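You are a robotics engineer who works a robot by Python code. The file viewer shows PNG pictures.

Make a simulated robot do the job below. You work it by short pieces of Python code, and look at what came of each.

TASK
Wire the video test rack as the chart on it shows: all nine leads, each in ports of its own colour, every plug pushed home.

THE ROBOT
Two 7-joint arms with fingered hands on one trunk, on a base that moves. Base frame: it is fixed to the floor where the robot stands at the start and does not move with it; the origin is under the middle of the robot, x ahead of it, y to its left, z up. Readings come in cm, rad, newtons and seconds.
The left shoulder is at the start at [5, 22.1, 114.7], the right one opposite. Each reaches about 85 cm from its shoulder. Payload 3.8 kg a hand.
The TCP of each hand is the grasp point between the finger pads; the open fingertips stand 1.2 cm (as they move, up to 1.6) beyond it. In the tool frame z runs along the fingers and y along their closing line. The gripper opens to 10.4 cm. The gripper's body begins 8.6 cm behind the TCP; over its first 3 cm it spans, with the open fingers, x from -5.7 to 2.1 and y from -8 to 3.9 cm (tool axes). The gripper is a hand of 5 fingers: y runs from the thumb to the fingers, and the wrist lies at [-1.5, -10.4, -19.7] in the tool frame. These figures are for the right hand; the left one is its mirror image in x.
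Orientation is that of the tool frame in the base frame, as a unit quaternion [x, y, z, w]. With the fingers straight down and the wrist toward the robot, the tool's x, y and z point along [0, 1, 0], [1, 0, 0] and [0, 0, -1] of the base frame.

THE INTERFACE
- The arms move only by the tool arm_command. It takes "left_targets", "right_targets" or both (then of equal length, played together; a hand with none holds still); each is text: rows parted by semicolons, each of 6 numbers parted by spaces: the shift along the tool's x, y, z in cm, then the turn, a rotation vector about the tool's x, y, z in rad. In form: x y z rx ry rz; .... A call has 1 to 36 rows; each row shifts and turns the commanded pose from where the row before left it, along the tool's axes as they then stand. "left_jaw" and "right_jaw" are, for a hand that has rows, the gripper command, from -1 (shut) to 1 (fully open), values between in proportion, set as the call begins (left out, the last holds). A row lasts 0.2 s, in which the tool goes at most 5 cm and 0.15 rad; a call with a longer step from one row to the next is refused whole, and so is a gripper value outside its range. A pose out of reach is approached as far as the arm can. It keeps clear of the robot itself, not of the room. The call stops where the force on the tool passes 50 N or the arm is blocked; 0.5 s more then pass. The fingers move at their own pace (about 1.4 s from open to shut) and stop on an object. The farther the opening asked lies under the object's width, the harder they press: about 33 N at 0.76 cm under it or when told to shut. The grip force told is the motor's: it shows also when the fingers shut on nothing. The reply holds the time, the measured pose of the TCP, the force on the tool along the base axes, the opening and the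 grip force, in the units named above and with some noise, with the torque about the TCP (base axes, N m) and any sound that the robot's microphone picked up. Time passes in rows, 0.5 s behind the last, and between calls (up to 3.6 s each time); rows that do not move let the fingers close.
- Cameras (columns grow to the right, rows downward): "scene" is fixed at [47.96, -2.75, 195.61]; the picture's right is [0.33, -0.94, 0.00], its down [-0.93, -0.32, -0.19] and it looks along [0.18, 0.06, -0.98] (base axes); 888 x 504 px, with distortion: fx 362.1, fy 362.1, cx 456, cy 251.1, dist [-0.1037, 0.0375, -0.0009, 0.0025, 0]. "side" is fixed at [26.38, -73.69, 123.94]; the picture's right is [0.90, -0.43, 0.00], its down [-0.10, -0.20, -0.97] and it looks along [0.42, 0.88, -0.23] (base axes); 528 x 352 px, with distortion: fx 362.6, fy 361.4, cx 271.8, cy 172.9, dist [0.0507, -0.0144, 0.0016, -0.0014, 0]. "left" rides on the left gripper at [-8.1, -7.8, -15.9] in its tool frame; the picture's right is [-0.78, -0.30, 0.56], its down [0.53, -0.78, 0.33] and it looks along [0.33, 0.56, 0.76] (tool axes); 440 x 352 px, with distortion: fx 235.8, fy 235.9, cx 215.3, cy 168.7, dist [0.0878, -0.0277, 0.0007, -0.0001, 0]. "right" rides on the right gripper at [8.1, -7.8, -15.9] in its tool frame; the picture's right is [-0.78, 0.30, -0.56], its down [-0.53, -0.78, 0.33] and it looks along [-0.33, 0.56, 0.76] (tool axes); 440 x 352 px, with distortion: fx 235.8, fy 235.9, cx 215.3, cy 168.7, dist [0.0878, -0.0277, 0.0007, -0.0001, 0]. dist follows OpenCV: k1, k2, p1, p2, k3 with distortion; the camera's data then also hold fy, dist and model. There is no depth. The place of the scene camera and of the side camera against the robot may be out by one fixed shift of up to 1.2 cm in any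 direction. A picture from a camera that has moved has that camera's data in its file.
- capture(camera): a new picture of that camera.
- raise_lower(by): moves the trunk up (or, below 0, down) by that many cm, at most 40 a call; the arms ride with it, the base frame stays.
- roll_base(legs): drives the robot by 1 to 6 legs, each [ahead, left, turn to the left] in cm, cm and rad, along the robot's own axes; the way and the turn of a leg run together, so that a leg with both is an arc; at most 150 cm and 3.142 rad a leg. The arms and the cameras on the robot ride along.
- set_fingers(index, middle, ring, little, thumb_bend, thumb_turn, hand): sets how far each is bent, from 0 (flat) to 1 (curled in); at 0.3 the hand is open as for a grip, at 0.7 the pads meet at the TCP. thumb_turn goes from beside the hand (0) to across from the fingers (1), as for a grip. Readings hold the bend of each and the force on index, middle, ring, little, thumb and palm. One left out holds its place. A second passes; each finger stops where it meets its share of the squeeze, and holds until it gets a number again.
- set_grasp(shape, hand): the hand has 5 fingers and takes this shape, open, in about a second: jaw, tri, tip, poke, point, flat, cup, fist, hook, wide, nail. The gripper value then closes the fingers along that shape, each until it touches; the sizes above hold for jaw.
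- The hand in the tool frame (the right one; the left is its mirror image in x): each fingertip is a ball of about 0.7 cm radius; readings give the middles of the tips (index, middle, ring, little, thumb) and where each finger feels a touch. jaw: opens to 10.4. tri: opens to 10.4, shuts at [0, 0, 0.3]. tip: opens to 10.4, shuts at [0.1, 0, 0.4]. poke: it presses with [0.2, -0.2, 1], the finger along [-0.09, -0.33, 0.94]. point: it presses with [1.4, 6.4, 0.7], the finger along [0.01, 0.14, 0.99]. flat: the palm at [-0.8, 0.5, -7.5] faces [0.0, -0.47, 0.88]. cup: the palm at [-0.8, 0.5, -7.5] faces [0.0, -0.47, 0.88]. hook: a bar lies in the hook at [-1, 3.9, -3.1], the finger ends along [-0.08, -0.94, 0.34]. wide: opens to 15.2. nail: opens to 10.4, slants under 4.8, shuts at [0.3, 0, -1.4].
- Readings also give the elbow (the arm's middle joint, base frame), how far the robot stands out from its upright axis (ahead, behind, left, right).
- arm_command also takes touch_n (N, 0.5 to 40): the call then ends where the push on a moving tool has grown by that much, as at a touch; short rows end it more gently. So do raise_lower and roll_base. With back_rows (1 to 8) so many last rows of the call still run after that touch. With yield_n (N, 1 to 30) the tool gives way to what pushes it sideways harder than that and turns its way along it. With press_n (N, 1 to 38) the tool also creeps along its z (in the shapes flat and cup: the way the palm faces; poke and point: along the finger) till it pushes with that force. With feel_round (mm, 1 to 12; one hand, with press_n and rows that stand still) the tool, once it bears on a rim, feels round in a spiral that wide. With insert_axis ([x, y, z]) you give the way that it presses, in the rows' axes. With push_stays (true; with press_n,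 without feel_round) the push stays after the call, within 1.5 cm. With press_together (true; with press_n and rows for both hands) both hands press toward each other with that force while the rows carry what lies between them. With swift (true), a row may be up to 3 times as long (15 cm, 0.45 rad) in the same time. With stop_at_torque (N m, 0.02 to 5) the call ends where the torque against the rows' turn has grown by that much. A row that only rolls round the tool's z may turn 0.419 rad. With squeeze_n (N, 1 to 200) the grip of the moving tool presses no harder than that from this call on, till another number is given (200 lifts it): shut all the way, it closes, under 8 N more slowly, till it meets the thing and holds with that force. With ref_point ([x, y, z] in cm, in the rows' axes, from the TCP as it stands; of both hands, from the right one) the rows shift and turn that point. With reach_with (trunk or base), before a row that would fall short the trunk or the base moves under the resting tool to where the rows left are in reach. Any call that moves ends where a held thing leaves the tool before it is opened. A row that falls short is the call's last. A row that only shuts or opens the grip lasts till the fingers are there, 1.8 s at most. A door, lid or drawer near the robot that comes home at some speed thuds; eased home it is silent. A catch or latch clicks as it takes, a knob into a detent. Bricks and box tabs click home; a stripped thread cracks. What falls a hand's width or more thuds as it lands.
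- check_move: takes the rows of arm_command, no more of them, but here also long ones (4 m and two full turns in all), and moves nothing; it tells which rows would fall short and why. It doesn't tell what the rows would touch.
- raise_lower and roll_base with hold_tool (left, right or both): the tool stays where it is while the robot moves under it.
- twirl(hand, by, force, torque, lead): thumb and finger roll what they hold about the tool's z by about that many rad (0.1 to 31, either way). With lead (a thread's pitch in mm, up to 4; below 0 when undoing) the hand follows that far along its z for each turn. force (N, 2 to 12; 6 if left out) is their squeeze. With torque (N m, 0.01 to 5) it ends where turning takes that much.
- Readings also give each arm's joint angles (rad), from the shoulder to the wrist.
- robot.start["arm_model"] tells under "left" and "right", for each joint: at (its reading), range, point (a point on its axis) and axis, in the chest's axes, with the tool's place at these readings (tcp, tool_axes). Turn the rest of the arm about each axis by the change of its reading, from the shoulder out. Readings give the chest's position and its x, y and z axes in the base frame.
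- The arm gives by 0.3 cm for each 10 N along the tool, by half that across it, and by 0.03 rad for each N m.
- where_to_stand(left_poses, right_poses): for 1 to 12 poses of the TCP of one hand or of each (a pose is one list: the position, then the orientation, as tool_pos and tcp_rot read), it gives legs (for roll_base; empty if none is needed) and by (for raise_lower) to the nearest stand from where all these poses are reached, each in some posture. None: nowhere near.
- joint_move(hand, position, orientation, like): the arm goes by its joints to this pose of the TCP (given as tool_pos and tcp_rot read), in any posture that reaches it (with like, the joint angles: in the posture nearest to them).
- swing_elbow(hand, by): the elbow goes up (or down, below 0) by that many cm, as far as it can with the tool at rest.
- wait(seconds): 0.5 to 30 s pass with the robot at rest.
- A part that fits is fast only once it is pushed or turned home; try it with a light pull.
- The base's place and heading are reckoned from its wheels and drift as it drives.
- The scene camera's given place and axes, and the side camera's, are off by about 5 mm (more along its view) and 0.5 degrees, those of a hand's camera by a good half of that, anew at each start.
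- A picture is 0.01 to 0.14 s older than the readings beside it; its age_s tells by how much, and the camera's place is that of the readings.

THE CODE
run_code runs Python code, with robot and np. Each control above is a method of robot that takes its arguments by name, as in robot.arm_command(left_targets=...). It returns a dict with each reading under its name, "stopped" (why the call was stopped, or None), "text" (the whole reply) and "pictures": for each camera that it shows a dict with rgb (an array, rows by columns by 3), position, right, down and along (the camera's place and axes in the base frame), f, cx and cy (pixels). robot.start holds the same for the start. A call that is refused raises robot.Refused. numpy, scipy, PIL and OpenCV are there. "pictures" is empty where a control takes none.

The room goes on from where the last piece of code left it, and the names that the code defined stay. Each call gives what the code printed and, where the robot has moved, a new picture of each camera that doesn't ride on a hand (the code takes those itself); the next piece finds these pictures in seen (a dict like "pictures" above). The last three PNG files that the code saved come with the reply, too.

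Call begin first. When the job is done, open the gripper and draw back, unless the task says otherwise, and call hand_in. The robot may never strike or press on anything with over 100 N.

Request:
begin()

```text
The code runs in /workdir/runs/start0.
t: 0.0
left_tool_pos: [55.14, 24.79, 130.01]
left_tcp_rot: [0.707, 0.707, 0.0, 0.0]
left_ft_force: [-0.1, 0.4, -0.3]
left_torque: [0.02, -0.01, -0.02]
left_opening: 10.37
left_gripper_force: 0.0
left_shape: jaw
left_bend: [0.3, 0.3, 0.3, 0.3, 0.3, 0.97]
left_finger forces: [0.0, 0.0, 0.0, 0.0, 0.1, 0.1]
left_fingertips: [[-0.64, 5.83, 0.29], [1.02, 5.91, 0.37], [2.77, 5.99, 0.02], [4.33, 5.75, -1.96], [0.04, -5.9, 0.15]]
left_joint angles: [1.937, 0.588, -0.721, 1.299, 1.023, -2.011, 0.433]
left_elbow: [29.52, 36.61, 122.59]
right_tool_pos: [44.68, -18.9, 130.05]
right_tcp_rot: [0.707, 0.707, 0.001, 0.001]
right_ft_force: [-0.3, 0.4, -0.1]
right_torque: [-0.02, 0.02, 0.07]
right_opening: 10.34
right_gripper_force: 0.0
right_shape: jaw
right_bend: [0.3, 0.3, 0.3, 0.3, 0.3, 0.97]
right_finger forces: [0.0, 0.1, 0.0, 0.0, 0.0, 0.0]
right_fingertips: [[0.62, 5.79, 0.32], [-1.05, 5.97, 0.34], [-2.78, 5.91, 0.0], [-4.3, 5.68, -1.9], [0.07, -5.9, 0.23]]
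right_joint angles: [2.147, 0.775, -0.995, 1.693, -1.679, 2.011, -2.293]
right_elbow: [24.9, -40.8, 125.6]
trunk travel left (down, up): [-22.5, 23.1]
robot x, y, heading: [0.03, -0.22, -0.001]
stands out: [62.7, 31.6, 44.5, 48.7]
chest position: [1.09, 0.02, 115.25]
chest axes: [[0.99, 0.0, -0.1411], [0.0, 1.0, 0.0], [0.1411, 0.0, 0.99]]
at 0 s; pictures: scene, side
```

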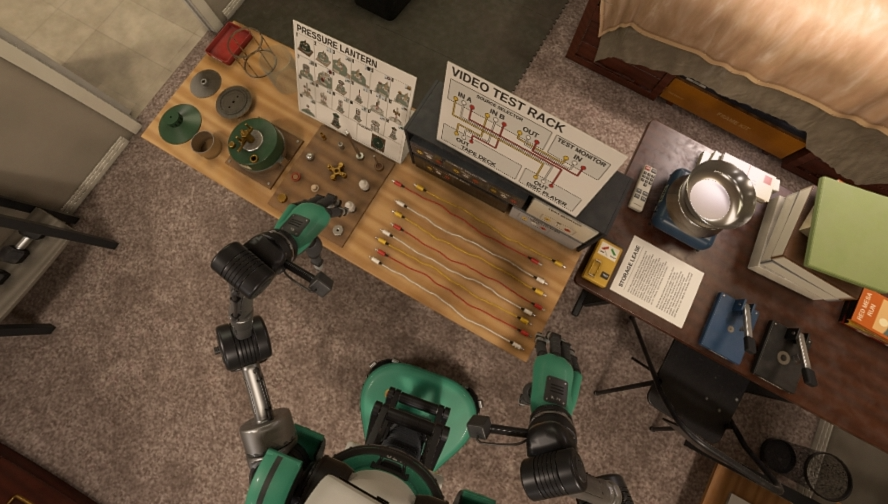

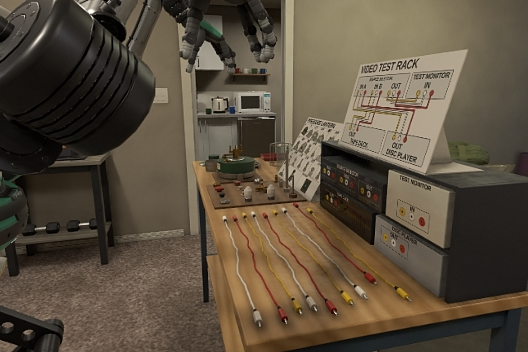

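```python
import os, pprint
from PIL import Image
print(os.getcwd(), os.listdir('.'))
s=robot.start
for k,v in s.items():
    if k not in ('pictures','text'):
        print(k, v)
for c,p in s['pictures'].items():
    print(c, {k:(v if k!='rgb' else v.shape) for k,v in p.items()})
im=Image.fromarray(s['pictures']['scene']['rgb'])
im.crop((360,40,660,380)).resize((1200,1360),Image.LANCZOS).save('a.png')
im=Image.fromarray(s['pictures']['side']['rgb'])
im.crop((200,40,528,352)).resize((1312,1248),Image.LANCZOS).save('b.png')
print([m for m in dir(robot) if not m.startswith('_')])
```

```text
/workdir/runs/start0 ['now.json', '.link', '.new', '.mark', '.shown', 'printed.txt', 'pics']
stopped None
t 0.0
left_tool_pos [55.14, 24.79, 130.01]
left_tcp_rot [0.707, 0.707, 0.0, 0.0]
left_ft_force [-0.1, 0.4, -0.3]
left_torque [0.02, -0.01, -0.02]
left_opening 10.37
left_gripper_force 0.0
left_shape jaw
left_bend [0.3, 0.3, 0.3, 0.3, 0.3, 0.97]
left_finger forces [0.0, 0.0, 0.0, 0.0, 0.1, 0.1]
left_fingertips [[-0.64, 5.83, 0.29], [1.02, 5.91, 0.37], [2.77, 5.99, 0.02], [4.33, 5.75, -1.96], [0.04, -5.9, 0.15]]
left_joint angles [1.937, 0.588, -0.721, 1.299, 1.023, -2.011, 0.433]
left_elbow [29.52, 36.61, 122.59]
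right_tool_pos [44.68, -18.9, 130.05]
right_tcp_rot [0.707, 0.707, 0.001, 0.001]
right_ft_force [-0.3, 0.4, -0.1]
right_torque [-0.02, 0.02, 0.07]
right_opening 10.34
right_gripper_force 0.0
right_shape jaw
right_bend [0.3, 0.3, 0.3, 0.3, 0.3, 0.97]
right_finger forces [0.0, 0.1, 0.0, 0.0, 0.0, 0.0]
right_fingertips [[0.62, 5.79, 0.32], [-1.05, 5.97, 0.34], [-2.78, 5.91, 0.0], [-4.3, 5.68, -1.9], [0.07, -5.9, 0.23]]
right_joint angles [2.147, 0.775, -0.995, 1.693, -1.679, 2.011, -2.293]
right_elbow [24.9, -40.8, 125.6]
trunk travel left (down, up) [-22.5, 23.1]
robot x, y, heading [0.03, -0.22, -0.001]
stands out [62.7, 31.6, 44.5, 48.7]
chest position [1.09, 0.02, 115.25]
chest axes [[0.99, 0.0, -0.1411], [0.0, 1.0, 0.0], [0.1411, 0.0, 0.99]]
arm_model {'left': {'at': [1.93801, 0.588, -0.72117, 1.29783, 1.02346, -2.0101, 0.43267], 'range': [[-1.15192, 2.96706], [-0.40143, 2.56563], [-2.56563, 2.56563], [0.03491, 2.51327], [-2.86234, 2.86234], [-2.00713, 2.00713], [-3.00197, 3.00197]], 'point': [[3.96, 15.21, 0.02], [3.96, 22.11, 0.02], [10.77, 26.97, 2.64], [26.85, 36.68, 11.22], [31.93, 34.72, 20.66], [38.15, 26.25, 40.34], [42.04, 26.25, 36.46]], 'axis': [[0.0, -1.0, 0.0], [-0.3593, 0.0, 0.9332], [-0.7765, -0.5547, -0.299], [0.626, -0.6249, -0.4665], [-0.2787, 0.3795, -0.8822], [-0.2961, -0.9078, -0.297], [-0.7083, 0.0002, 0.7059]], 'slides': [False, False, False, False, False, False, False], 'tcp': [51.27, 24.75, 22.28], 'tool_axes': [[0.0002, 1.0, 0.0], [0.99, -0.0002, 0.1409], [0.1409, -0.0001, -0.99]]}, 'right': {'at': [2.14693, 0.77545, -0.99466, 1.69245, -1.67988, 2.00992, -2.29284], 'range': [[-1.15192, 2.96706], [-0.40143, 2.56563], [-2.56563, 2.56563], [0.03491, 2.51327], [-2.86234, 2.86234], [-2.00713, 2.00713], [-3.00197, 3.00197]], 'point': [[3.96, -15.21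, 0.02], [3.96, -22.11, 0.02], [9.21, -28.24, 3.43], [22.02, -40.78, 13.69], [25.12, -35.49, 22.7], [27.82, -20.34, 38.85], [31.72, -20.34, 34.96]], 'axis': [[0.0, -1.0, 0.0], [0.5451, 0.0, -0.8384], [0.5987, -0.7001, 0.3892], [-0.7768, -0.3891, 0.4951], [0.1211, 0.6793, 0.7238], [-0.5297, 0.6609, -0.5317], [0.7083, -0.0001, -0.7059]], 'slides': [False, False, False, False, False, False, False], 'tcp': [40.94, -18.84, 20.79], 'tool_axes': [[0.0, 1.0, -0.0002], [0.99, 0.0001, 0.1409], [0.1409, -0.0002, -0.99]]}}
scene {'position': array([ 47.96,  -2.75, 195.61]), 'right': array([ 0.3296, -0.9441,  0.    ]), 'down': array([-0.926 , -0.3232, -0.1949]), 'along': array([ 0.184 ,  0.0642, -0.9808]), 'f': 362.1, 'cx': 456.0, 'cy': 251.1, 'fy': 362.1, 'dist': array([-0.1037,  0.0375, -0.0009,  0.0025,  0.    ]), 'model': 'radial', 'age_s': 0.105, 'rgb': (504, 888, 3)}
right {'position': array([ 36.88, -10.63, 145.96]), 'right': array([ 0.2953, -0.7767,  0.5563]), 'down': array([-0.7772, -0.5339, -0.333 ]), 'along': array([ 0.5557, -0.334 , -0.7614]), 'f': 235.8, 'cx': 215.3, 'cy': 168.7, 'fy': 235.9, 'dist': array([ 0.0878, -0.0277,  0.0007, -0.0001,  0.    ]), 'model': 'radial', 'age_s': 0.029, 'rgb': (352, 440, 3)}
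left {'position': array([ 47.1 ,  16.86, 145.97]), 'right': array([-0.2958, -0.7769, -0.5558]), 'down': array([-0.7772,  0.534 , -0.3328]), 'along': array([ 0.5554,  0.3336, -0.7618]), 'f': 235.8, 'cx': 215.3, 'cy': 168.7, 'fy': 235.9, 'dist': array([ 0.0878, -0.0277,  0.0007, -0.0001,  0.    ]), 'model': 'radial', 'age_s': 0.022, 'rgb': (352, 440, 3)}
side {'position': array([ 26.38, -73.69, 123.94]), 'right': array([ 0.9039, -0.4277,  0.    ]), 'down': array([-0.097 , -0.205 , -0.9739]), 'along': array([ 0.4166,  0.8803, -0.2268]), 'f': 362.6, 'cx': 271.8, 'cy': 172.9, 'fy': 361.4, 'dist': array([ 0.0507, -0.0144,  0.0016, -0.0014,  0.    ]), 'model': 'radial', 'age_s': 0.125, 'rgb': (352, 528, 3)}
['Refused', 'start']
at 0 s; pictures: a.png, b.png
```

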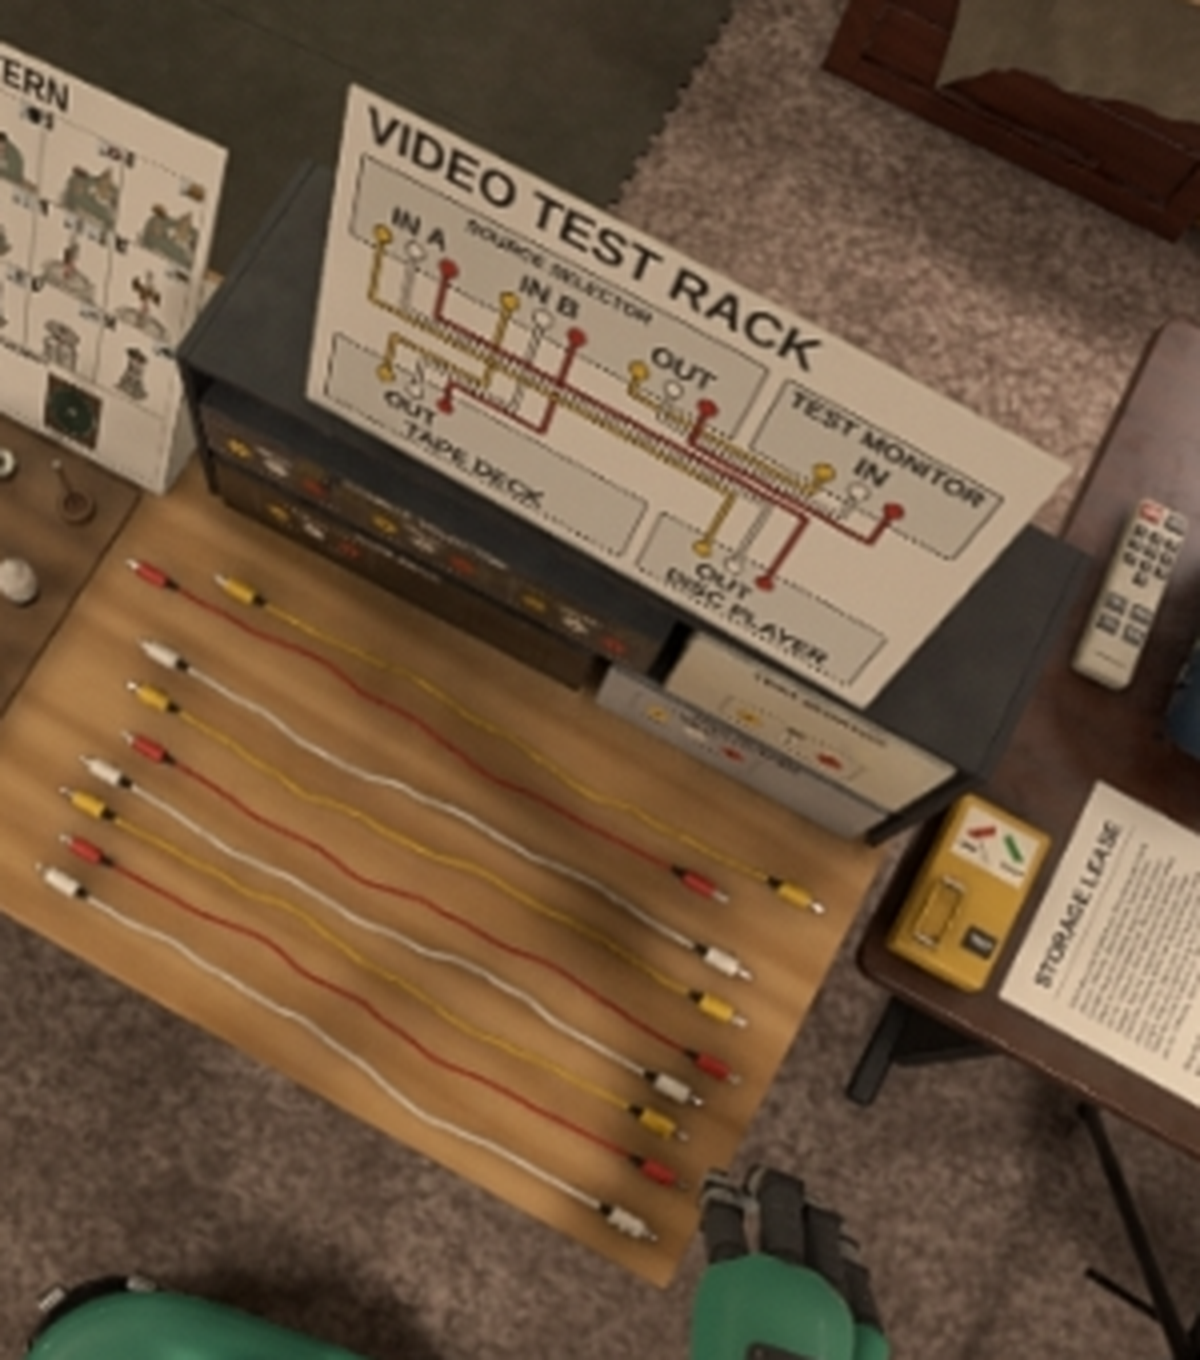

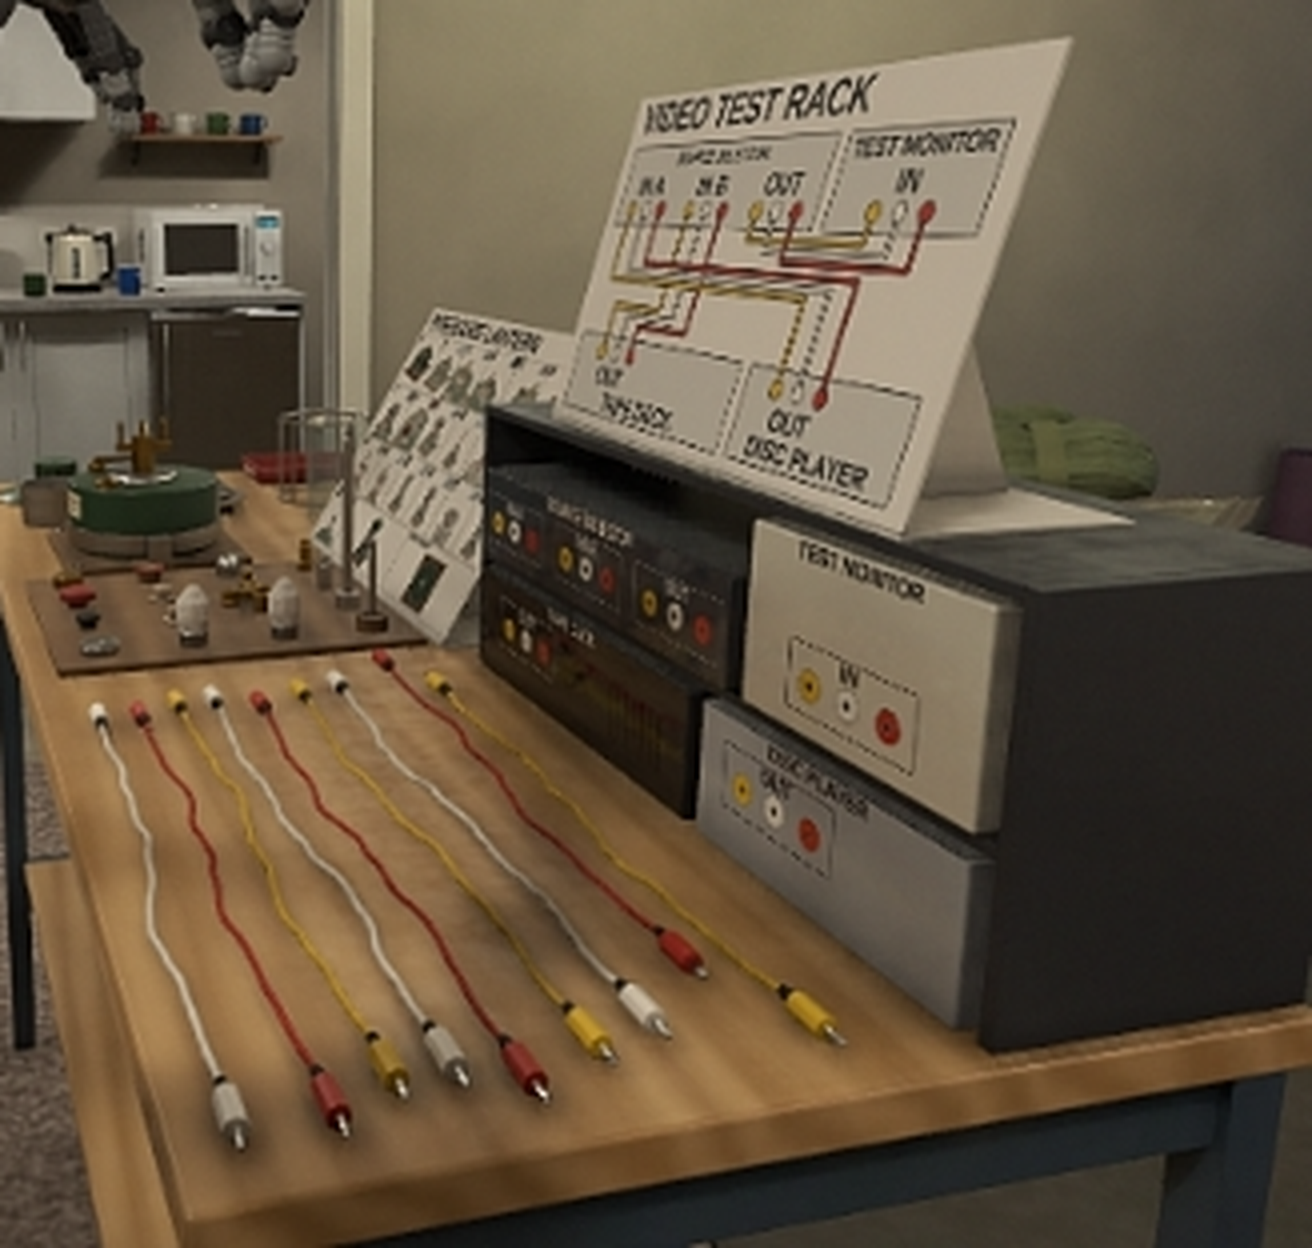

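```python
lib = r'''
import numpy as np, cv2, time
from PIL import Image, ImageDraw
from scipy.spatial.transform import Rotation as Rot, Slerp
np.set_printoptions(precision=2, suppress=True, linewidth=160)
def camR(p):
    R=np.array([p['right'],p['down'],p['along']],float)
    u,s,vt=np.linalg.svd(R); return u@vt
def camK(p): return np.array([[p['f'],0,p['cx']],[0,p.get('fy',p['f']),p['cy']],[0,0,1.]])
def ray(p,uv):
    n=cv2.undistortPointsIter(np.array(uv,float).reshape(-1,1,2),camK(p),np.array(p['dist'],float),None,None,(3,50,1e-9)).reshape(-1,2)
    d=np.c_[n,np.ones(len(n))]@camR(p)
    d/=np.linalg.norm(d,axis=1,keepdims=True)
    return d[0] if np.ndim(uv)==1 else d
def proj(p,X):
    X=np.array(X,float); c=(X.reshape(-1,3)-p['position'])@camR(p).T
    uv,_=cv2.projectPoints(c,np.zeros(3),np.zeros(3),camK(p),np.array(p['dist'],float))
    uv=uv.reshape(-1,2)
    return uv[0] if X.ndim==1 else uv
def tri(obs):
    A=np.zeros((3,3));b=np.zeros(3);L=[]
    for p,uv in obs:
        d=ray(p,uv);M=np.eye(3)-np.outer(d,d);A+=M;b+=M@p['position'];L.append((M,p['position']))
    X=np.linalg.solve(A,b)
    return X,[round(float(np.linalg.norm(M@(X-o))),2) for M,o in L]
def onplane(p,uv,P0,n):
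    d=ray(p,uv);n=np.array(n,float);o=np.array(p['position'])
    t=((np.array(P0)-o)@n)/(d@n)
    return o+(d*t if d.ndim==1 else d*t[:,None])
def onz(p,uv,z): return onplane(p,uv,[0,0,z],[0,0,1])
def show(p,name='a.png',box=None,sc=3,marks=None,gamma=1.0):
    a=p['rgb'] if isinstance(p,dict) else p
    if gamma!=1: a=(255*(a/255.)**gamma).astype(np.uint8)
    im=Image.fromarray(a)
    if box is None: box=(0,0,im.width,im.height)
    box=tuple(int(round(b)) for b in box)
    im=im.crop(box).resize((int((box[2]-box[0])*sc),int((box[3]-box[1])*sc)),Image.BICUBIC)
    if marks is not None:
        d=ImageDraw.Draw(im)
        for u,v in marks:
            x=(u-box[0]+.5)*sc;y=(v-box[1]+.5)*sc
            d.line([x-5,y,x+5,y],fill=(0,255,0));d.line([x,y-5,x,y+5],fill=(0,255,0))
    if name: im.save(name)
    return im
def unz(xy,box,sc): return np.array([xy[0]/sc+box[0]-.5,xy[1]/sc+box[1]-.5])
'''
open('/workdir/lib0.py','w').write(lib)
exec(lib)
S0=robot.start['pictures']
def T2(a,b): return tri([(S0['scene'],unz(a,(360,40),4)),(S0['side'],unz(b,(200,40),4))])
Rr=[((625,1220),(229,1101)),((658,1172),(330,1095)),((657,1121),(388,1066)),((671,1086),(445,1052)),((711,1067),(523,1065)),((714,1008),(588,1030)),((722,962),(642,1005)),((700,884),(681,950)),((795,896),(808,1012))]
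Ll=[((61,881),(98,714)),((85,850),(140,712)),((87,803),(176,700)),((105,771),(212,695)),((147,747),(260,700)),((151,697),(301,689)),((163,656),(337,682)),((151,574),(382,660)),((238,591),(437,682))]
for a,b in Rr+Ll: print(T2(a,b))
PP=dict(MY=((750,717),(808,686)),MR=((829,761),(888,727)),DY=((657,712),(741,789)),DR=((733,755),(810,834)),AY=((238,447),(498,522)),AW=((276,467),(514,531)),AR=((316,488),(533,542)),BY=((385,525),(566,559)),BR=((462,564),(607,580)),OY=((535,602),(650,602)),OW=((575,623),(675,616)),OR=((615,645),(703,630)),TY=((279,513),(510,630)),TW=((313,530),(526,641)),TR=((348,548),(544,654)))
for k,(a,b) in PP.items(): print(k,T2(a,b))
print('table corner',T2((668,1285),(187,1220)))
print('chart', T2((1072,468),(1073,38)),T2((352,85),(644,99)),T2((866,706),(905,538)),T2((308,402),(553,410)))
print('rack', T2((975,780),(1024,590)),T2((180,355),(487,405)))
show(S0['right'],'a.png',sc=2);show(S0['left'],'b.png',sc=2)
```

```text
(array([ 47.89, -21.71,  85.51]), [0.19, 0.19])
(array([ 52.09, -23.03,  85.37]), [0.24, 0.24])
(array([ 55.67, -21.86,  85.09]), [0.21, 0.21])
(array([ 58.53, -22.08,  85.15]), [0.24, 0.24])
(array([ 60.98, -24.6 ,  85.27]), [0.36, 0.36])
(array([ 65.36, -23.52,  85.26]), [0.38, 0.38])
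(array([ 68.9 , -23.05,  85.41]), [0.37, 0.37])
(array([ 74.16, -19.68,  85.4 ]), [0.36, 0.36])
(array([ 75.65, -26.97,  85.51]), [0.36, 0.36])
(array([57.89, 27.38, 85.35]), [0.18, 0.18])
(array([60.87, 26.48, 85.33]), [0.25, 0.25])
(array([64.35, 27.72, 85.37]), [0.19, 0.19])
(array([67.22, 27.29, 85.48]), [0.19, 0.19])
(array([70.2 , 24.85, 85.38]), [0.25, 0.25])
(array([74.25, 26.02, 85.3 ]), [0.34, 0.34])
(array([77.72, 26.37, 85.27]), [0.29, 0.29])
(array([83.89, 29.87, 85.27]), [0.24, 0.24])
(array([84.85, 22.56, 85.4 ]), [0.32, 0.32])
MY (array([ 83.74, -17.66,  97.86]), [0.27, 0.27])
MR (array([ 82.64, -23.95,  97.82]), [0.39, 0.39])
DY (array([ 84.82, -12.06,  89.51]), [0.31, 0.31])
DR (array([ 83.56, -18.61,  89.62]), [0.42, 0.42])
AY (array([91.11, 23.69, 97.93]), [0.21, 0.21])
AW (array([90.53, 20.49, 97.9 ]), [0.2, 0.2])
AR (array([90.  , 17.16, 97.76]), [0.24, 0.24])
BY (array([88.91, 11.42, 97.82]), [0.27, 0.27])
BR (array([87.87,  5.19, 97.84]), [0.26, 0.26])
OY (array([86.84, -0.67, 97.87]), [0.26, 0.26])
OW (array([86.27, -3.84, 97.83]), [0.24, 0.24])
OR (array([85.68, -7.06, 97.85]), [0.29, 0.29])
TY (array([90.62, 20.85, 89.53]), [0.29, 0.29])
TW (array([90.12, 17.84, 89.52]), [0.28, 0.28])
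TR (array([89.65, 14.74, 89.41]), [0.29, 0.29])
table corner (array([ 44.24, -26.4 ,  84.25]), [0.06, 0.06])
chart (array([ 89.51, -24.45, 130.77]), [0.28, 0.28]) (array([ 98.01,  16.58, 130.86]), [0.1, 0.1]) (array([ 83.55, -23.17, 107.3 ]), [0.31, 0.31]) (array([ 91.5 ,  17.64, 107.88]), [0.41, 0.41])
rack (array([ 81.43, -31.39, 106.89]), [0.44, 0.44]) (array([ 92.19,  27.41, 107.05]), [0.16, 0.16])
at 0 s; pictures: a.png, b.png
```

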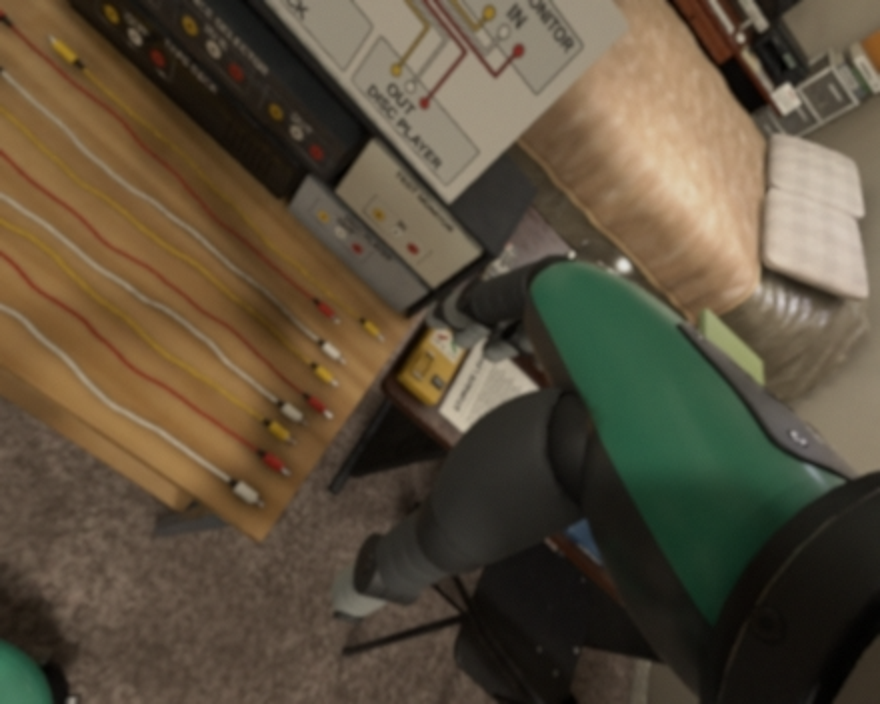

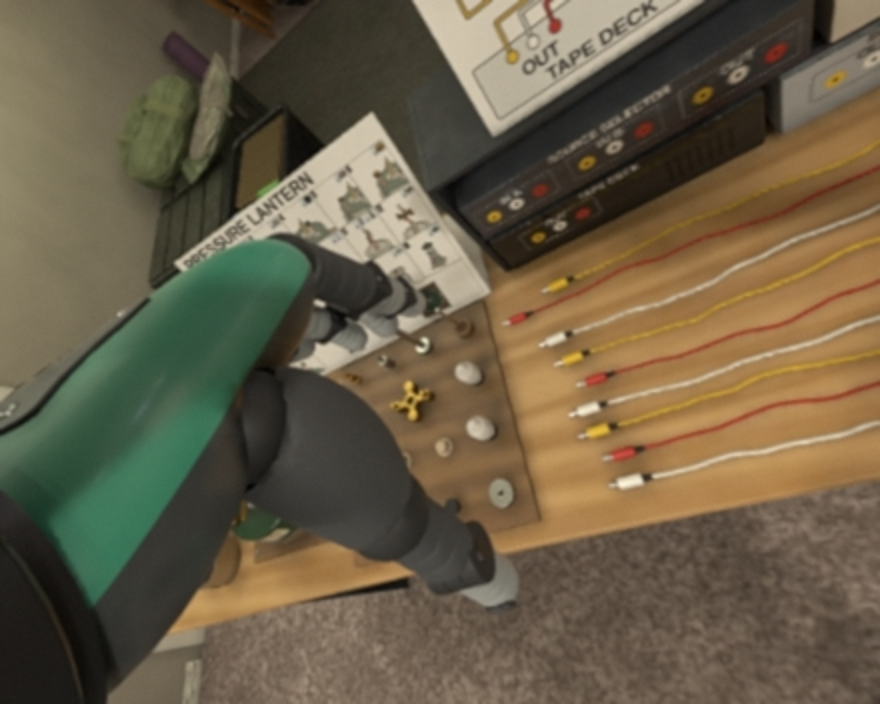

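```python
import datetime
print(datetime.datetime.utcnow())
print(open('now.json').read()[:600]); print(os.listdir('pics'))
for sh in ['tri','nail','tip']:
    r=robot.set_grasp(shape=sh,hand='right')
    print(sh, r['right_opening'], r['right_bend'], r['right_fingertips'])
    for j in (-0.5,-0.7,-1):
        r=robot.arm_command(right_targets='0 0 0 0 0 0',right_jaw=j)
        print(' ',j, r['right_opening'], r['right_bend'], r['right_fingertips'], r['right_gripper_force'])
print(r['text']); print(r.keys(), r['pictures'].keys())
c=robot.capture(camera='right'); print(c.keys())
show(c['pictures']['right'],'a.png',sc=2)
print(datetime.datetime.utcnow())
```

```text
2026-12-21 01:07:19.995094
{"scene": "pics/001_scene", "side": "pics/001_side"}
['001_scene.png', '000_scene.png', '000_left.json', '000_left.png', '000_scene.json', '001_side.png', '001_side.json', '000_right.png', '000_side.json', '001_scene.json', '000_right.json', '000_side.png']
tri 10.18 [0.31, 0.3, 0.92, 0.92, 0.3, 0.97] [[0.89, 5.81, 0.24], [-0.94, 5.94, 0.43], [-2.47, -0.82, -5.04], [-3.71, -0.81, -5.58], [0.07, -5.9, 0.23]]
  -0.5 2.34 [0.61, 0.61, 0.95, 0.96, 0.61, 1.0] [[0.97, 1.88, 0.36], [-0.91, 1.87, 0.39], [-2.54, -0.7, -5.54], [-3.56, -0.78, -6.24], [0.11, -1.71, 0.16]] 0.0
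  -0.7 1.39 [0.65, 0.65, 0.95, 0.96, 0.65, 1.0] [[0.82, 1.37, 0.39], [-0.97, 1.35, 0.36], [-2.59, -0.74, -5.49], [-3.56, -0.78, -6.24], [0.01, -1.1, 0.16]] 0.0
  -1 0.0 [0.71, 0.71, 0.95, 0.96, 0.7, 1.0] [[0.95, 0.26, 0.46], [-0.96, 0.38, 0.3], [-2.59, -0.74, -5.49], [-3.56, -0.78, -6.24], [0.07, -0.6, 0.32]] 29.5
nail 9.2 [0.33, 0.93, 0.95, 0.97, 0.33, 0.99] [[0.23, 5.58, 0.3], [-0.82, -0.47, -4.67], [-2.5, -0.71, -5.62], [-3.56, -0.78, -6.24], [0.0, -5.04, 0.4]]
  -0.5 2.67 [0.72, 0.93, 0.95, 0.96, 0.5, 1.0] [[0.25, 1.87, -1.4], [-0.78, -0.39, -4.73], [-2.5, -0.71, -5.62], [-3.56, -0.78, -6.24], [0.27, -2.17, -1.49]] 0.0
  -0.7 1.59 [0.73, 0.93, 0.95, 0.96, 0.5, 1.0] [[0.33, 1.52, -1.41], [-0.83, -0.4, -4.81], [-2.45, -0.7, -5.62], [-3.69, -0.83, -6.22], [0.31, -1.61, -1.54]] 0.1
  -1 0.0 [0.76, 0.93, 0.95, 0.96, 0.51, 1.0] [[0.39, 0.46, -1.31], [-0.93, -0.33, -4.6], [-2.45, -0.7, -5.62], [-3.69, -0.83, -6.22], [0.3, -0.7, -1.39]] 17.8
tip 9.64 [0.33, 0.93, 0.95, 0.96, 0.32, 0.97] [[-0.01, 5.52, 0.3], [-0.88, -0.39, -4.81], [-2.55, -0.76, -5.6], [-3.62, -0.75, -6.22], [0.03, -5.71, 0.22]]
  -0.5 2.32 [0.6, 0.93, 0.95, 0.96, 0.61, 1.0] [[-0.02, 1.87, 0.45], [-0.92, -0.47, -4.68], [-2.55, -0.76, -5.6], [-3.73, -0.79, -6.18], [-0.01, -2.04, 0.3]] 0.0
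  -0.7 1.3 [0.66, 0.93, 0.95, 0.96, 0.66, 1.0] [[0.12, 1.17, 0.31], [-0.92, -0.47, -4.68], [-2.55, -0.76, -5.6], [-3.62, -0.74, -6.21], [-0.09, -1.18, 0.18]] 0.0
  -1 0.0 [0.7, 0.94, 0.96, 0.97, 0.7, 1.0] [[0.15, 0.44, 0.39], [-0.87, -0.36, -4.89], [-2.45, -0.65, -5.66], [-3.68, -0.79, -6.3], [-0.02, -0.5, 0.31]] 32.9
t: 15.8
left_tool_pos: [55.14, 24.79, 130.01]
left_tcp_rot: [0.707, 0.707, 0.0, 0.0]
left_ft_force: [-0.8, -0.9, 0.3]
left_mean force: [0.2, 0.37, 0.17]
left_torque: [0.02, 0.01, -0.01]
left_opening: 10.37
left_gripper_force: 0.0
left_shape: jaw
left_bend: [0.3, 0.3, 0.3, 0.3, 0.3, 0.97]
left_finger forces: [0.0, 0.0, 0.0, 0.0, 0.0, 0.1]
left_fingertips: [[-0.64, 5.83, 0.29], [1.02, 5.91, 0.37], [2.77, 5.99, 0.02], [4.33, 5.75, -1.96], [0.04, -5.9, 0.15]]
left_joint angles: [1.937, 0.588, -0.721, 1.299, 1.023, -2.011, 0.433]
left_elbow: [29.52, 36.61, 122.59]
right_tool_pos: [44.68, -18.9, 130.05]
right_tcp_rot: [0.707, 0.707, 0.001, 0.001]
right_ft_force: [-0.7, 0.2, 0.5]
right_mean force: [0.04, 0.19, -0.21]
right_torque: [-0.01, -0.04, 0.0]
right_opening: 0.0
right_gripper_force: 32.9
right_shape: tip
right_bend: [0.7, 0.94, 0.96, 0.97, 0.7, 1.0]
right_finger forces: [0.0, 0.1, 0.0, 0.0, 0.1, 0.0]
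right_fingertips: [[0.15, 0.44, 0.39], [-0.87, -0.36, -4.89], [-2.45, -0.65, -5.66], [-3.68, -0.79, -6.3], [-0.02, -0.5, 0.31]]
right_joint angles: [2.147, 0.775, -0.995, 1.693, -1.679, 2.011, -2.293]
right_elbow: [24.9, -40.8, 125.6]
right joints allow a turn about the tool's z of: [1.222, -0.698]
trunk travel left (down, up): [-22.5, 23.1]
robot x, y, heading: [0.03, -0.22, -0.001]
stands out: [62.7, 31.6, 44.5, 48.7]
chest position: [1.08, 0.02, 115.25]
chest axes: [[0.99, 0.0, -0.1411], [0.0, 1.0, 0.0], [0.1411, 0.0, 0.99]]
dict_keys(['stopped', 'text', 't', 'left_tool_pos', 'left_tcp_rot', 'left_ft_force', 'left_mean force', 'left_torque', 'left_opening', 'left_gripper_force', 'left_shape', 'left_bend', 'left_finger forces', 'left_fingertips', 'left_joint angles', 'left_elbow', 'right_tool_pos', 'right_tcp_rot', 'right_ft_force', 'right_mean force', 'right_torque', 'right_opening', 'right_gripper_force', 'right_shape', 'right_bend', 'right_finger forces', 'right_fingertips', 'right_joint angles', 'right_elbow', "right joints allow a turn about the tool's z of", 'trunk travel left (down, up)', 'robot x, y, heading', 'stands out', 'chest position', 'chest axes', 'pictures']) dict_keys([])
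dict_keys(['stopped', 'text', 'taken', 'pictures'])
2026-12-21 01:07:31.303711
at 16 s; pictures: scene, side, a.png
```

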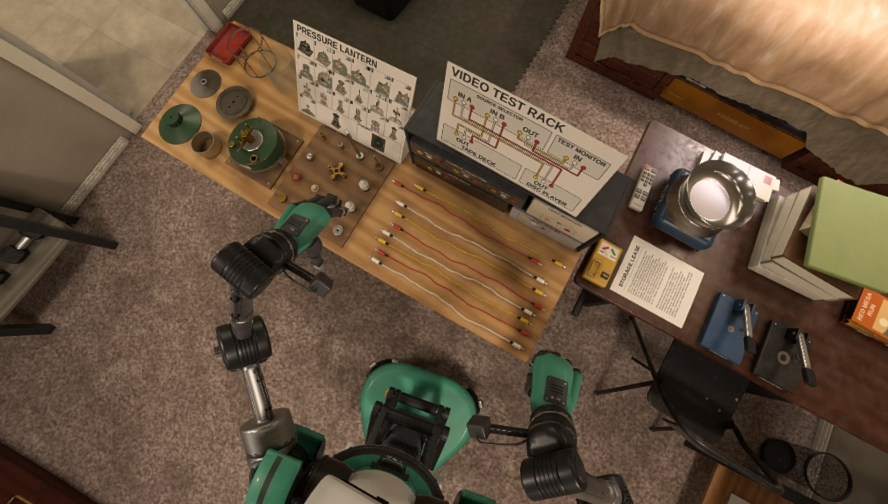

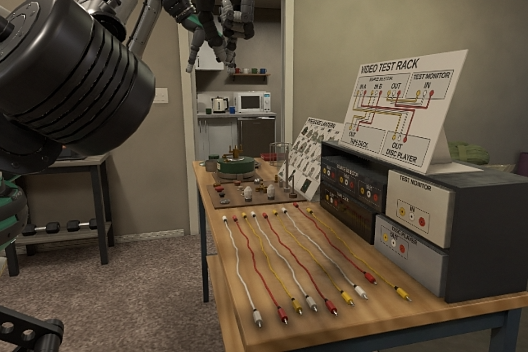

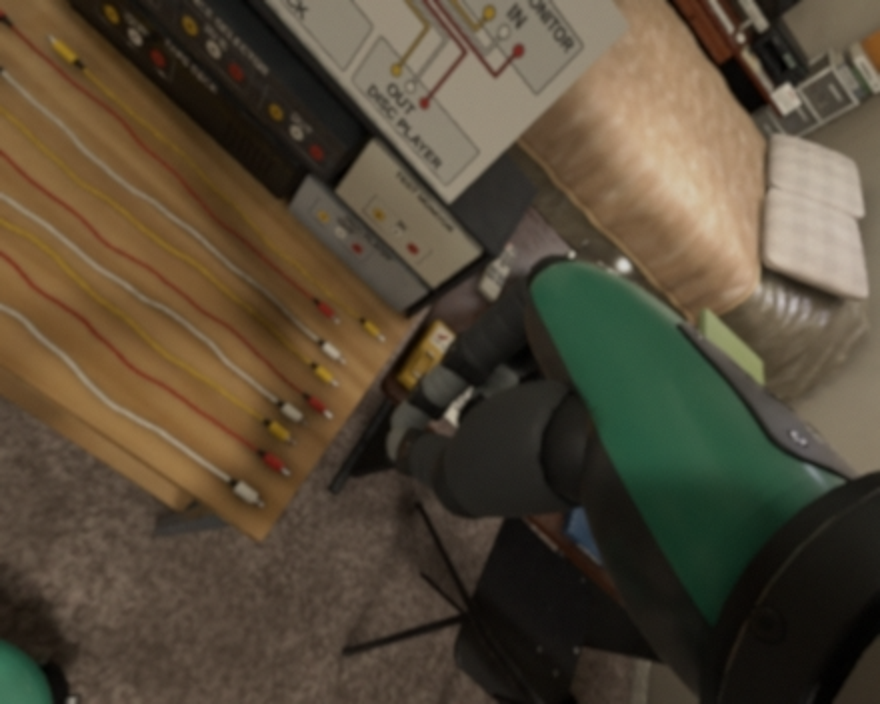

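```python
lib1 = r'''
from scipy.optimize import least_squares
AM=robot.start['arm_model']
ST={}
def upd(r):
    if isinstance(r,dict) and 'left_tool_pos' in r: ST.clear(); ST.update(r)
    return r
def pose(h,r=None):
    r=r or ST
    return np.array(r[h+'_tool_pos'],float),Rot.from_quat(r[h+'_tcp_rot']).as_matrix()
def unit(v): v=np.array(v,float); return v/np.linalg.norm(v)
def rv(ax,deg): return Rot.from_rotvec(unit(ax)*np.radians(deg)).as_matrix()
def quat(R): return [float(x) for x in Rot.from_matrix(R).as_quat()]
def rang(A,B): return Rot.from_matrix(A.T@B).magnitude()
def fk(h,q):
    m=AM[h];R=np.eye(3);t=np.zeros(3);pts=[];axs=[]
    for i in range(7):
        a=unit(m['axis'][i]);p=np.array(m['point'][i])
        pts.append(R@p+t);axs.append(R@a)
        Ri=Rot.from_rotvec(a*(q[i]-m['at'][i])).as_matrix()
        t=R@(p-Ri@p)+t;R=R@Ri
    return R@np.array(m['tcp'])+t,R@np.array(m['tool_axes']).T,np.array(pts),np.array(axs)
def chest(r=None):
    r=r or ST
    return np.array(r['chest position'],float),np.array(r['chest axes'],float).T
def ik(h,P,R,q0,ch=None,it=60,center=0.0):
    cp,cR=ch or chest()
    Pc=cR.T@(P-cp);Rc=cR.T@R
    rg=np.array(AM[h]['range']);q=np.array(q0,float);mid=rg.mean(1);w=(rg[:,1]-rg[:,0])/2
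    for k in range(it):
        p,r,pts,axs=fk(h,q)
        e=np.r_[(Pc-p)/30,Rot.from_matrix(Rc@r.T).as_rotvec()]
        if np.linalg.norm(e)<2e-4 and (center==0 or k>25): break
        J=np.r_[np.cross(axs,p-pts).T/30,axs.T]
        Ji=J.T@np.linalg.inv(J@J.T+0.002*np.eye(6))
        dq=Ji@e
        if center and k<it-15: dq+=-(np.eye(7)-Ji@J)@(center*((q-mid)/w)**5)
        m=np.abs(dq).max()
        if m>0.4: dq*=0.4/m
        q=np.clip(q+dq,rg[:,0],rg[:,1])
    p,r,pts,axs=fk(h,q)
    err=np.linalg.norm(Pc-p)+30*rang(r,Rc)
    return q,err,float(np.min(np.minimum(q-rg[:,0],rg[:,1]-q))),pts@cR.T+cp
def rows_to(P0,R0,P1,R1,step=3.,rstep=0.12,n=None):
    d=np.linalg.norm(P1-P0);w=Rot.from_matrix(R0.T@R1).as_rotvec()
    if n is None: n=max(1,int(np.ceil(d/step)),int(np.ceil(np.linalg.norm(w)/rstep)))
    out=[];R=R0;dR=Rot.from_rotvec(w/n).as_matrix()
    for i in range(n):
        out.append(np.r_[R.T@((P1-P0)/n),w/n]);R=R@dR
    return out
def fmt(rows): return '; '.join(' '.join('%.5f'%x for x in r) for r in rows)
Z6=np.zeros(6)
def cmd(h,rows,jaw=None,**kw):
    a={h+'_targets':fmt(rows)}
    if jaw is not None: a[h+'_jaw']=float(jaw)
    r=upd(robot.arm_command(**a,**kw))
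    return r
def path_rows(h,wps,step=3.,rstep=0.12):
    P,R=pose(h);rows=[]
    for P1,R1 in wps:
        P1=np.array(P1,float) if P1 is not None else P;R1=R if R1 is None else R1
        rows+=rows_to(P,R,P1,R1,step,rstep);P,R=P1,R1
    return rows,P,R
def go(h,wps,step=3.,rstep=0.12,jaw=None,fix=True,quiet=False,**kw):
    rows,P,R=path_rows(h,wps,step,rstep)
    for i in range(0,len(rows),36):
        r=cmd(h,rows[i:i+36],jaw,**kw)
        if r['stopped']: print('STOPPED',h,r['stopped']);fix=False;break
    p,rr=pose(h)
    if fix and 0.15<np.linalg.norm(p-P)+10*rang(rr,R)<1.5:
        r=cmd(h,rows_to(p,rr,P,R,1,0.05));p,rr=pose(h)
    if not quiet or np.linalg.norm(p-P)>0.5: print(h,'at',p,'err',p-P,'ang %.3f'%rang(rr,R),'F',r[h+'_ft_force'],'q',np.array(r[h+'_joint angles']))
    return r
def chk(h,wps):
    P,R=pose(h);rows=[]
    for P1,R1 in wps:
        P1=np.array(P1,float) if P1 is not None else P;R1=R if R1 is None else R1
        rows+=rows_to(P,R,P1,R1,10,0.4);P,R=P1,R1
    return robot.check_move(**{h+'_targets':fmt(rows)})
def cap(c):
    p=robot.capture(camera=c)['pictures'][c]
    if c in('left','right'): p['tool']=pose(c)
    return p
UP=np.array([0,0,1.])
def graspR(h,a,tilt,roll=0):
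    """plug axis a (world), index side forward; roll>0 brings the wrist over the top"""
    a=unit(a);t=np.radians(tilt);s=1 if h=='right' else -1
    u=unit(UP-a*(a@UP))
    x=s*(np.cos(t)*a+np.sin(t)*u);z=np.sin(t)*a-np.cos(t)*u
    R=np.c_[x,np.cross(z,x),z]
    return rv(a,s*roll)@R
def camtool(h):
    s=1 if h=='right' else -1
    return np.array([8.1*s,-7.8,-15.9])
'''
open('/workdir/lib1.py','w').write(lib1); exec(lib1); upd(r)
for h in('left','right'):
    p,R,pts,ax=fk(h,ST[h+'_joint angles']);cp,cR=chest();print(cR@p+cp,pts@cR.T+cp)
N=unit([0.985,-0.174,0]);L=np.cross(UP,N)
rng=np.random.default_rng(0)
def best(h,P,R,ch,n=12):
    rg=np.array(AM[h]['range']);out=[]
    for i in range(n):
        q0=rng.uniform(rg[:,0],rg[:,1])*0.7
        q,e,m,pts=ik(h,np.array(P,float),R,q0,ch,center=0.3)
        if e<0.2: out.append((m,q,pts[3]))
    out.sort(key=lambda x:-x[0]);return out
cp0,cR0=chest()
def chat(f,l,dz=0,yaw=-10):
    Rz=rv(UP,yaw);return (Rz@(cp0+[0,0,dz])+N*f+L*l,Rz@cR0)
t0=time.time()
for f in (10,20):
    ch=chat(f,16)
    print('f',f,ch[0])
    for nm,h,P,R in [('R grabs L1','right',[57.9,27.4,85.3],graspR('right',L,45)),('R grabs L8','right',[83.9,29.9,85.3],graspR('right',L,45)),('L grabs R1','left',[47.9,-21.7,85.3],graspR('left',-L,45)),('L grabs R9','left',[75.6,-27,85.3],graspR('left',-L,45)),
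      ('R ins AY','right',[89,24,98],graspR('right',N,45,40)),('R ins AY0','right',[89,24,98],graspR('right',N,45,0)),('R ins AY90','right',[89,24,98],graspR('right',N,45,90)),('R ins M','right',[81,-24,98],graspR('right',N,45,40)),('L ins M','left',[81,-24,98],graspR('left',N,45,40)),('L ins T','left',[88,21,89.5],graspR('left',N,45,40))]:
        o=best(h,P,R,ch,6)
        print(nm,len(o),o[0] if o else None)
print(time.time()-t0)
```

```text
[ 54.97  24.76 130.03] [[  5.    15.23 114.71]
 [  5.    22.13 114.71]
 [ 12.12  26.99 116.34]
 [ 29.25  36.7  122.55]
 [ 35.61  34.73 131.17]
 [ 44.55  26.25 149.77]
 [ 47.85  26.25 145.38]]
[ 44.51 -18.8  130.03] [[  5.   -15.19 114.71]
 [  5.   -22.09 114.71]
 [ 10.68 -28.22 117.35]
 [ 24.82 -40.75 125.7 ]
 [ 29.16 -35.45 134.18]
 [ 34.1  -20.28 149.77]
 [ 37.4  -20.29 145.37]]
f 10 [ 13.7   13.85 115.25]
R grabs L1 0 None
R grabs L8 0 None
L grabs R1 4 (0.3175025492738392, array([ 0.72, -0.08, -1.22,  1.61, -0.01, -1.05,  1.69]), array([36.94, 26.89, 91.14]))
L grabs R9 0 None
R ins AY 0 None
R ins AY0 0 None
R ins AY90 0 None
R ins M 5 (0.8062582171309298, array([ 1.63,  0.72, -1.44,  1.23, -2.06,  1.15, -0.48]), array([ 34.23, -29.55, 113.19]))
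L ins M 0 None
L ins T 4 (0.6191647622012235, array([ 0.94,  0.24, -0.38,  1.25,  0.2 , -1.39,  2.34]), array([44.5 , 36.86, 96.7 ]))
f 20 [ 23.55  12.11 115.25]
R grabs L1 6 (0.4360259355262799, array([ 0.57,  0.2 , -1.31,  2.08, -0.13, -1.2 ,  1.76]), array([ 35.57, -15.58,  88.44]))
R grabs L8 4 (0.25301828343893096, array([ 1.17, -0.15, -1.31,  1.01,  0.47, -0.66,  1.6 ]), array([ 49.17,  -7.6 , 100.62]))
L grabs R1 4 (0.3024831975400917, array([ 0.43, -0.1 , -1.28,  1.83, -0.28, -1.19,  1.65]), array([39.23, 25.99, 87.4 ]))
L grabs R9 2 (0.14790294952388727, array([ 1.21, -0.25, -1.3 ,  0.81,  0.55, -0.59,  1.52]), array([ 53.64,  19.01, 102.1 ]))
R ins AY 0 None
R ins AY0 0 None
R ins AY90 3 (0.4016797628897519, array([ 1.65,  0.  , -1.68,  1.2 , -2.16,  0.65,  0.74]), array([ 52.76, -12.51, 112.55]))
R ins M 5 (0.3630221652819059, array([ 0.87,  0.64, -0.42,  1.76,  0.54, -1.64,  2.49]), array([ 38.57, -29.67,  98.49]))
L ins M 0 None
L ins T 5 (0.5900537734792857, array([ 1.57,  0.91, -1.63,  1.77, -2.27,  1.15, -0.02]), array([ 54.72,  50.55, 111.57]))
3.9916930198669434
at 16 s; pictures: none, as the robot has not moved
```

```python
def NL(P): P=np.array(P,float); return np.array([P@N,P@L,P[2]])
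def W(n,l,z): return N*n+L*l+UP*z
sc_=S0['scene']
for z in (20,30,40,50):
    print(z,'base front',onz(sc_,(400,361),z),onz(sc_,(365,385),z),onz(sc_,(472,400),z),'knee',onz(sc_,(405,392),z+30))
print('table edge',[NL(onz(sc_,uv,84.5)) for uv in [(527,361),(350,268),(143,136),(583,252)]])
print('desk corner',NL(onz(sc_,(577,282),75)),'chair',NL(onz(sc_,(650,400),45)),NL(onz(sc_,(594,391),3)))
show(S0['side'],'a.png',box=(0,150,300,352),sc=4,gamma=0.7)
show(S0['scene'],'b.png',box=(200,300,620,504),sc=3,gamma=0.7)
```

```text
20 base front [22.2  16.32 20.  ] [ 6.13 28.07 20.  ] [ 16.7  -21.46  20.  ] knee [16.2   7.15 50.  ]
30 base front [23.67 15.23 30.  ] [ 8.51 26.31 30.  ] [ 18.48 -20.4   30.  ] knee [18.38  6.47 60.  ]
40 base front [25.14 14.15 40.  ] [10.9  24.56 40.  ] [ 20.26 -19.33  40.  ] knee [20.56  5.79 70.  ]
50 base front [26.6  13.06 50.  ] [13.28 22.8  50.  ] [ 22.04 -18.26  50.  ] knee [22.74  5.11 80.  ]
table edge [array([ 48.11, -18.4 ,  84.5 ]), array([46.01, 42.77, 84.5 ]), array([ 48.45, 135.85,  84.5 ]), array([ 86.31, -18.71,  84.5 ])]
desk corner [ 79.27 -23.44  75.  ] chair [ 58.36 -78.72  45.  ] [ 51.53 -73.8    3.  ]
at 16 s; pictures: a.png, b.png
```

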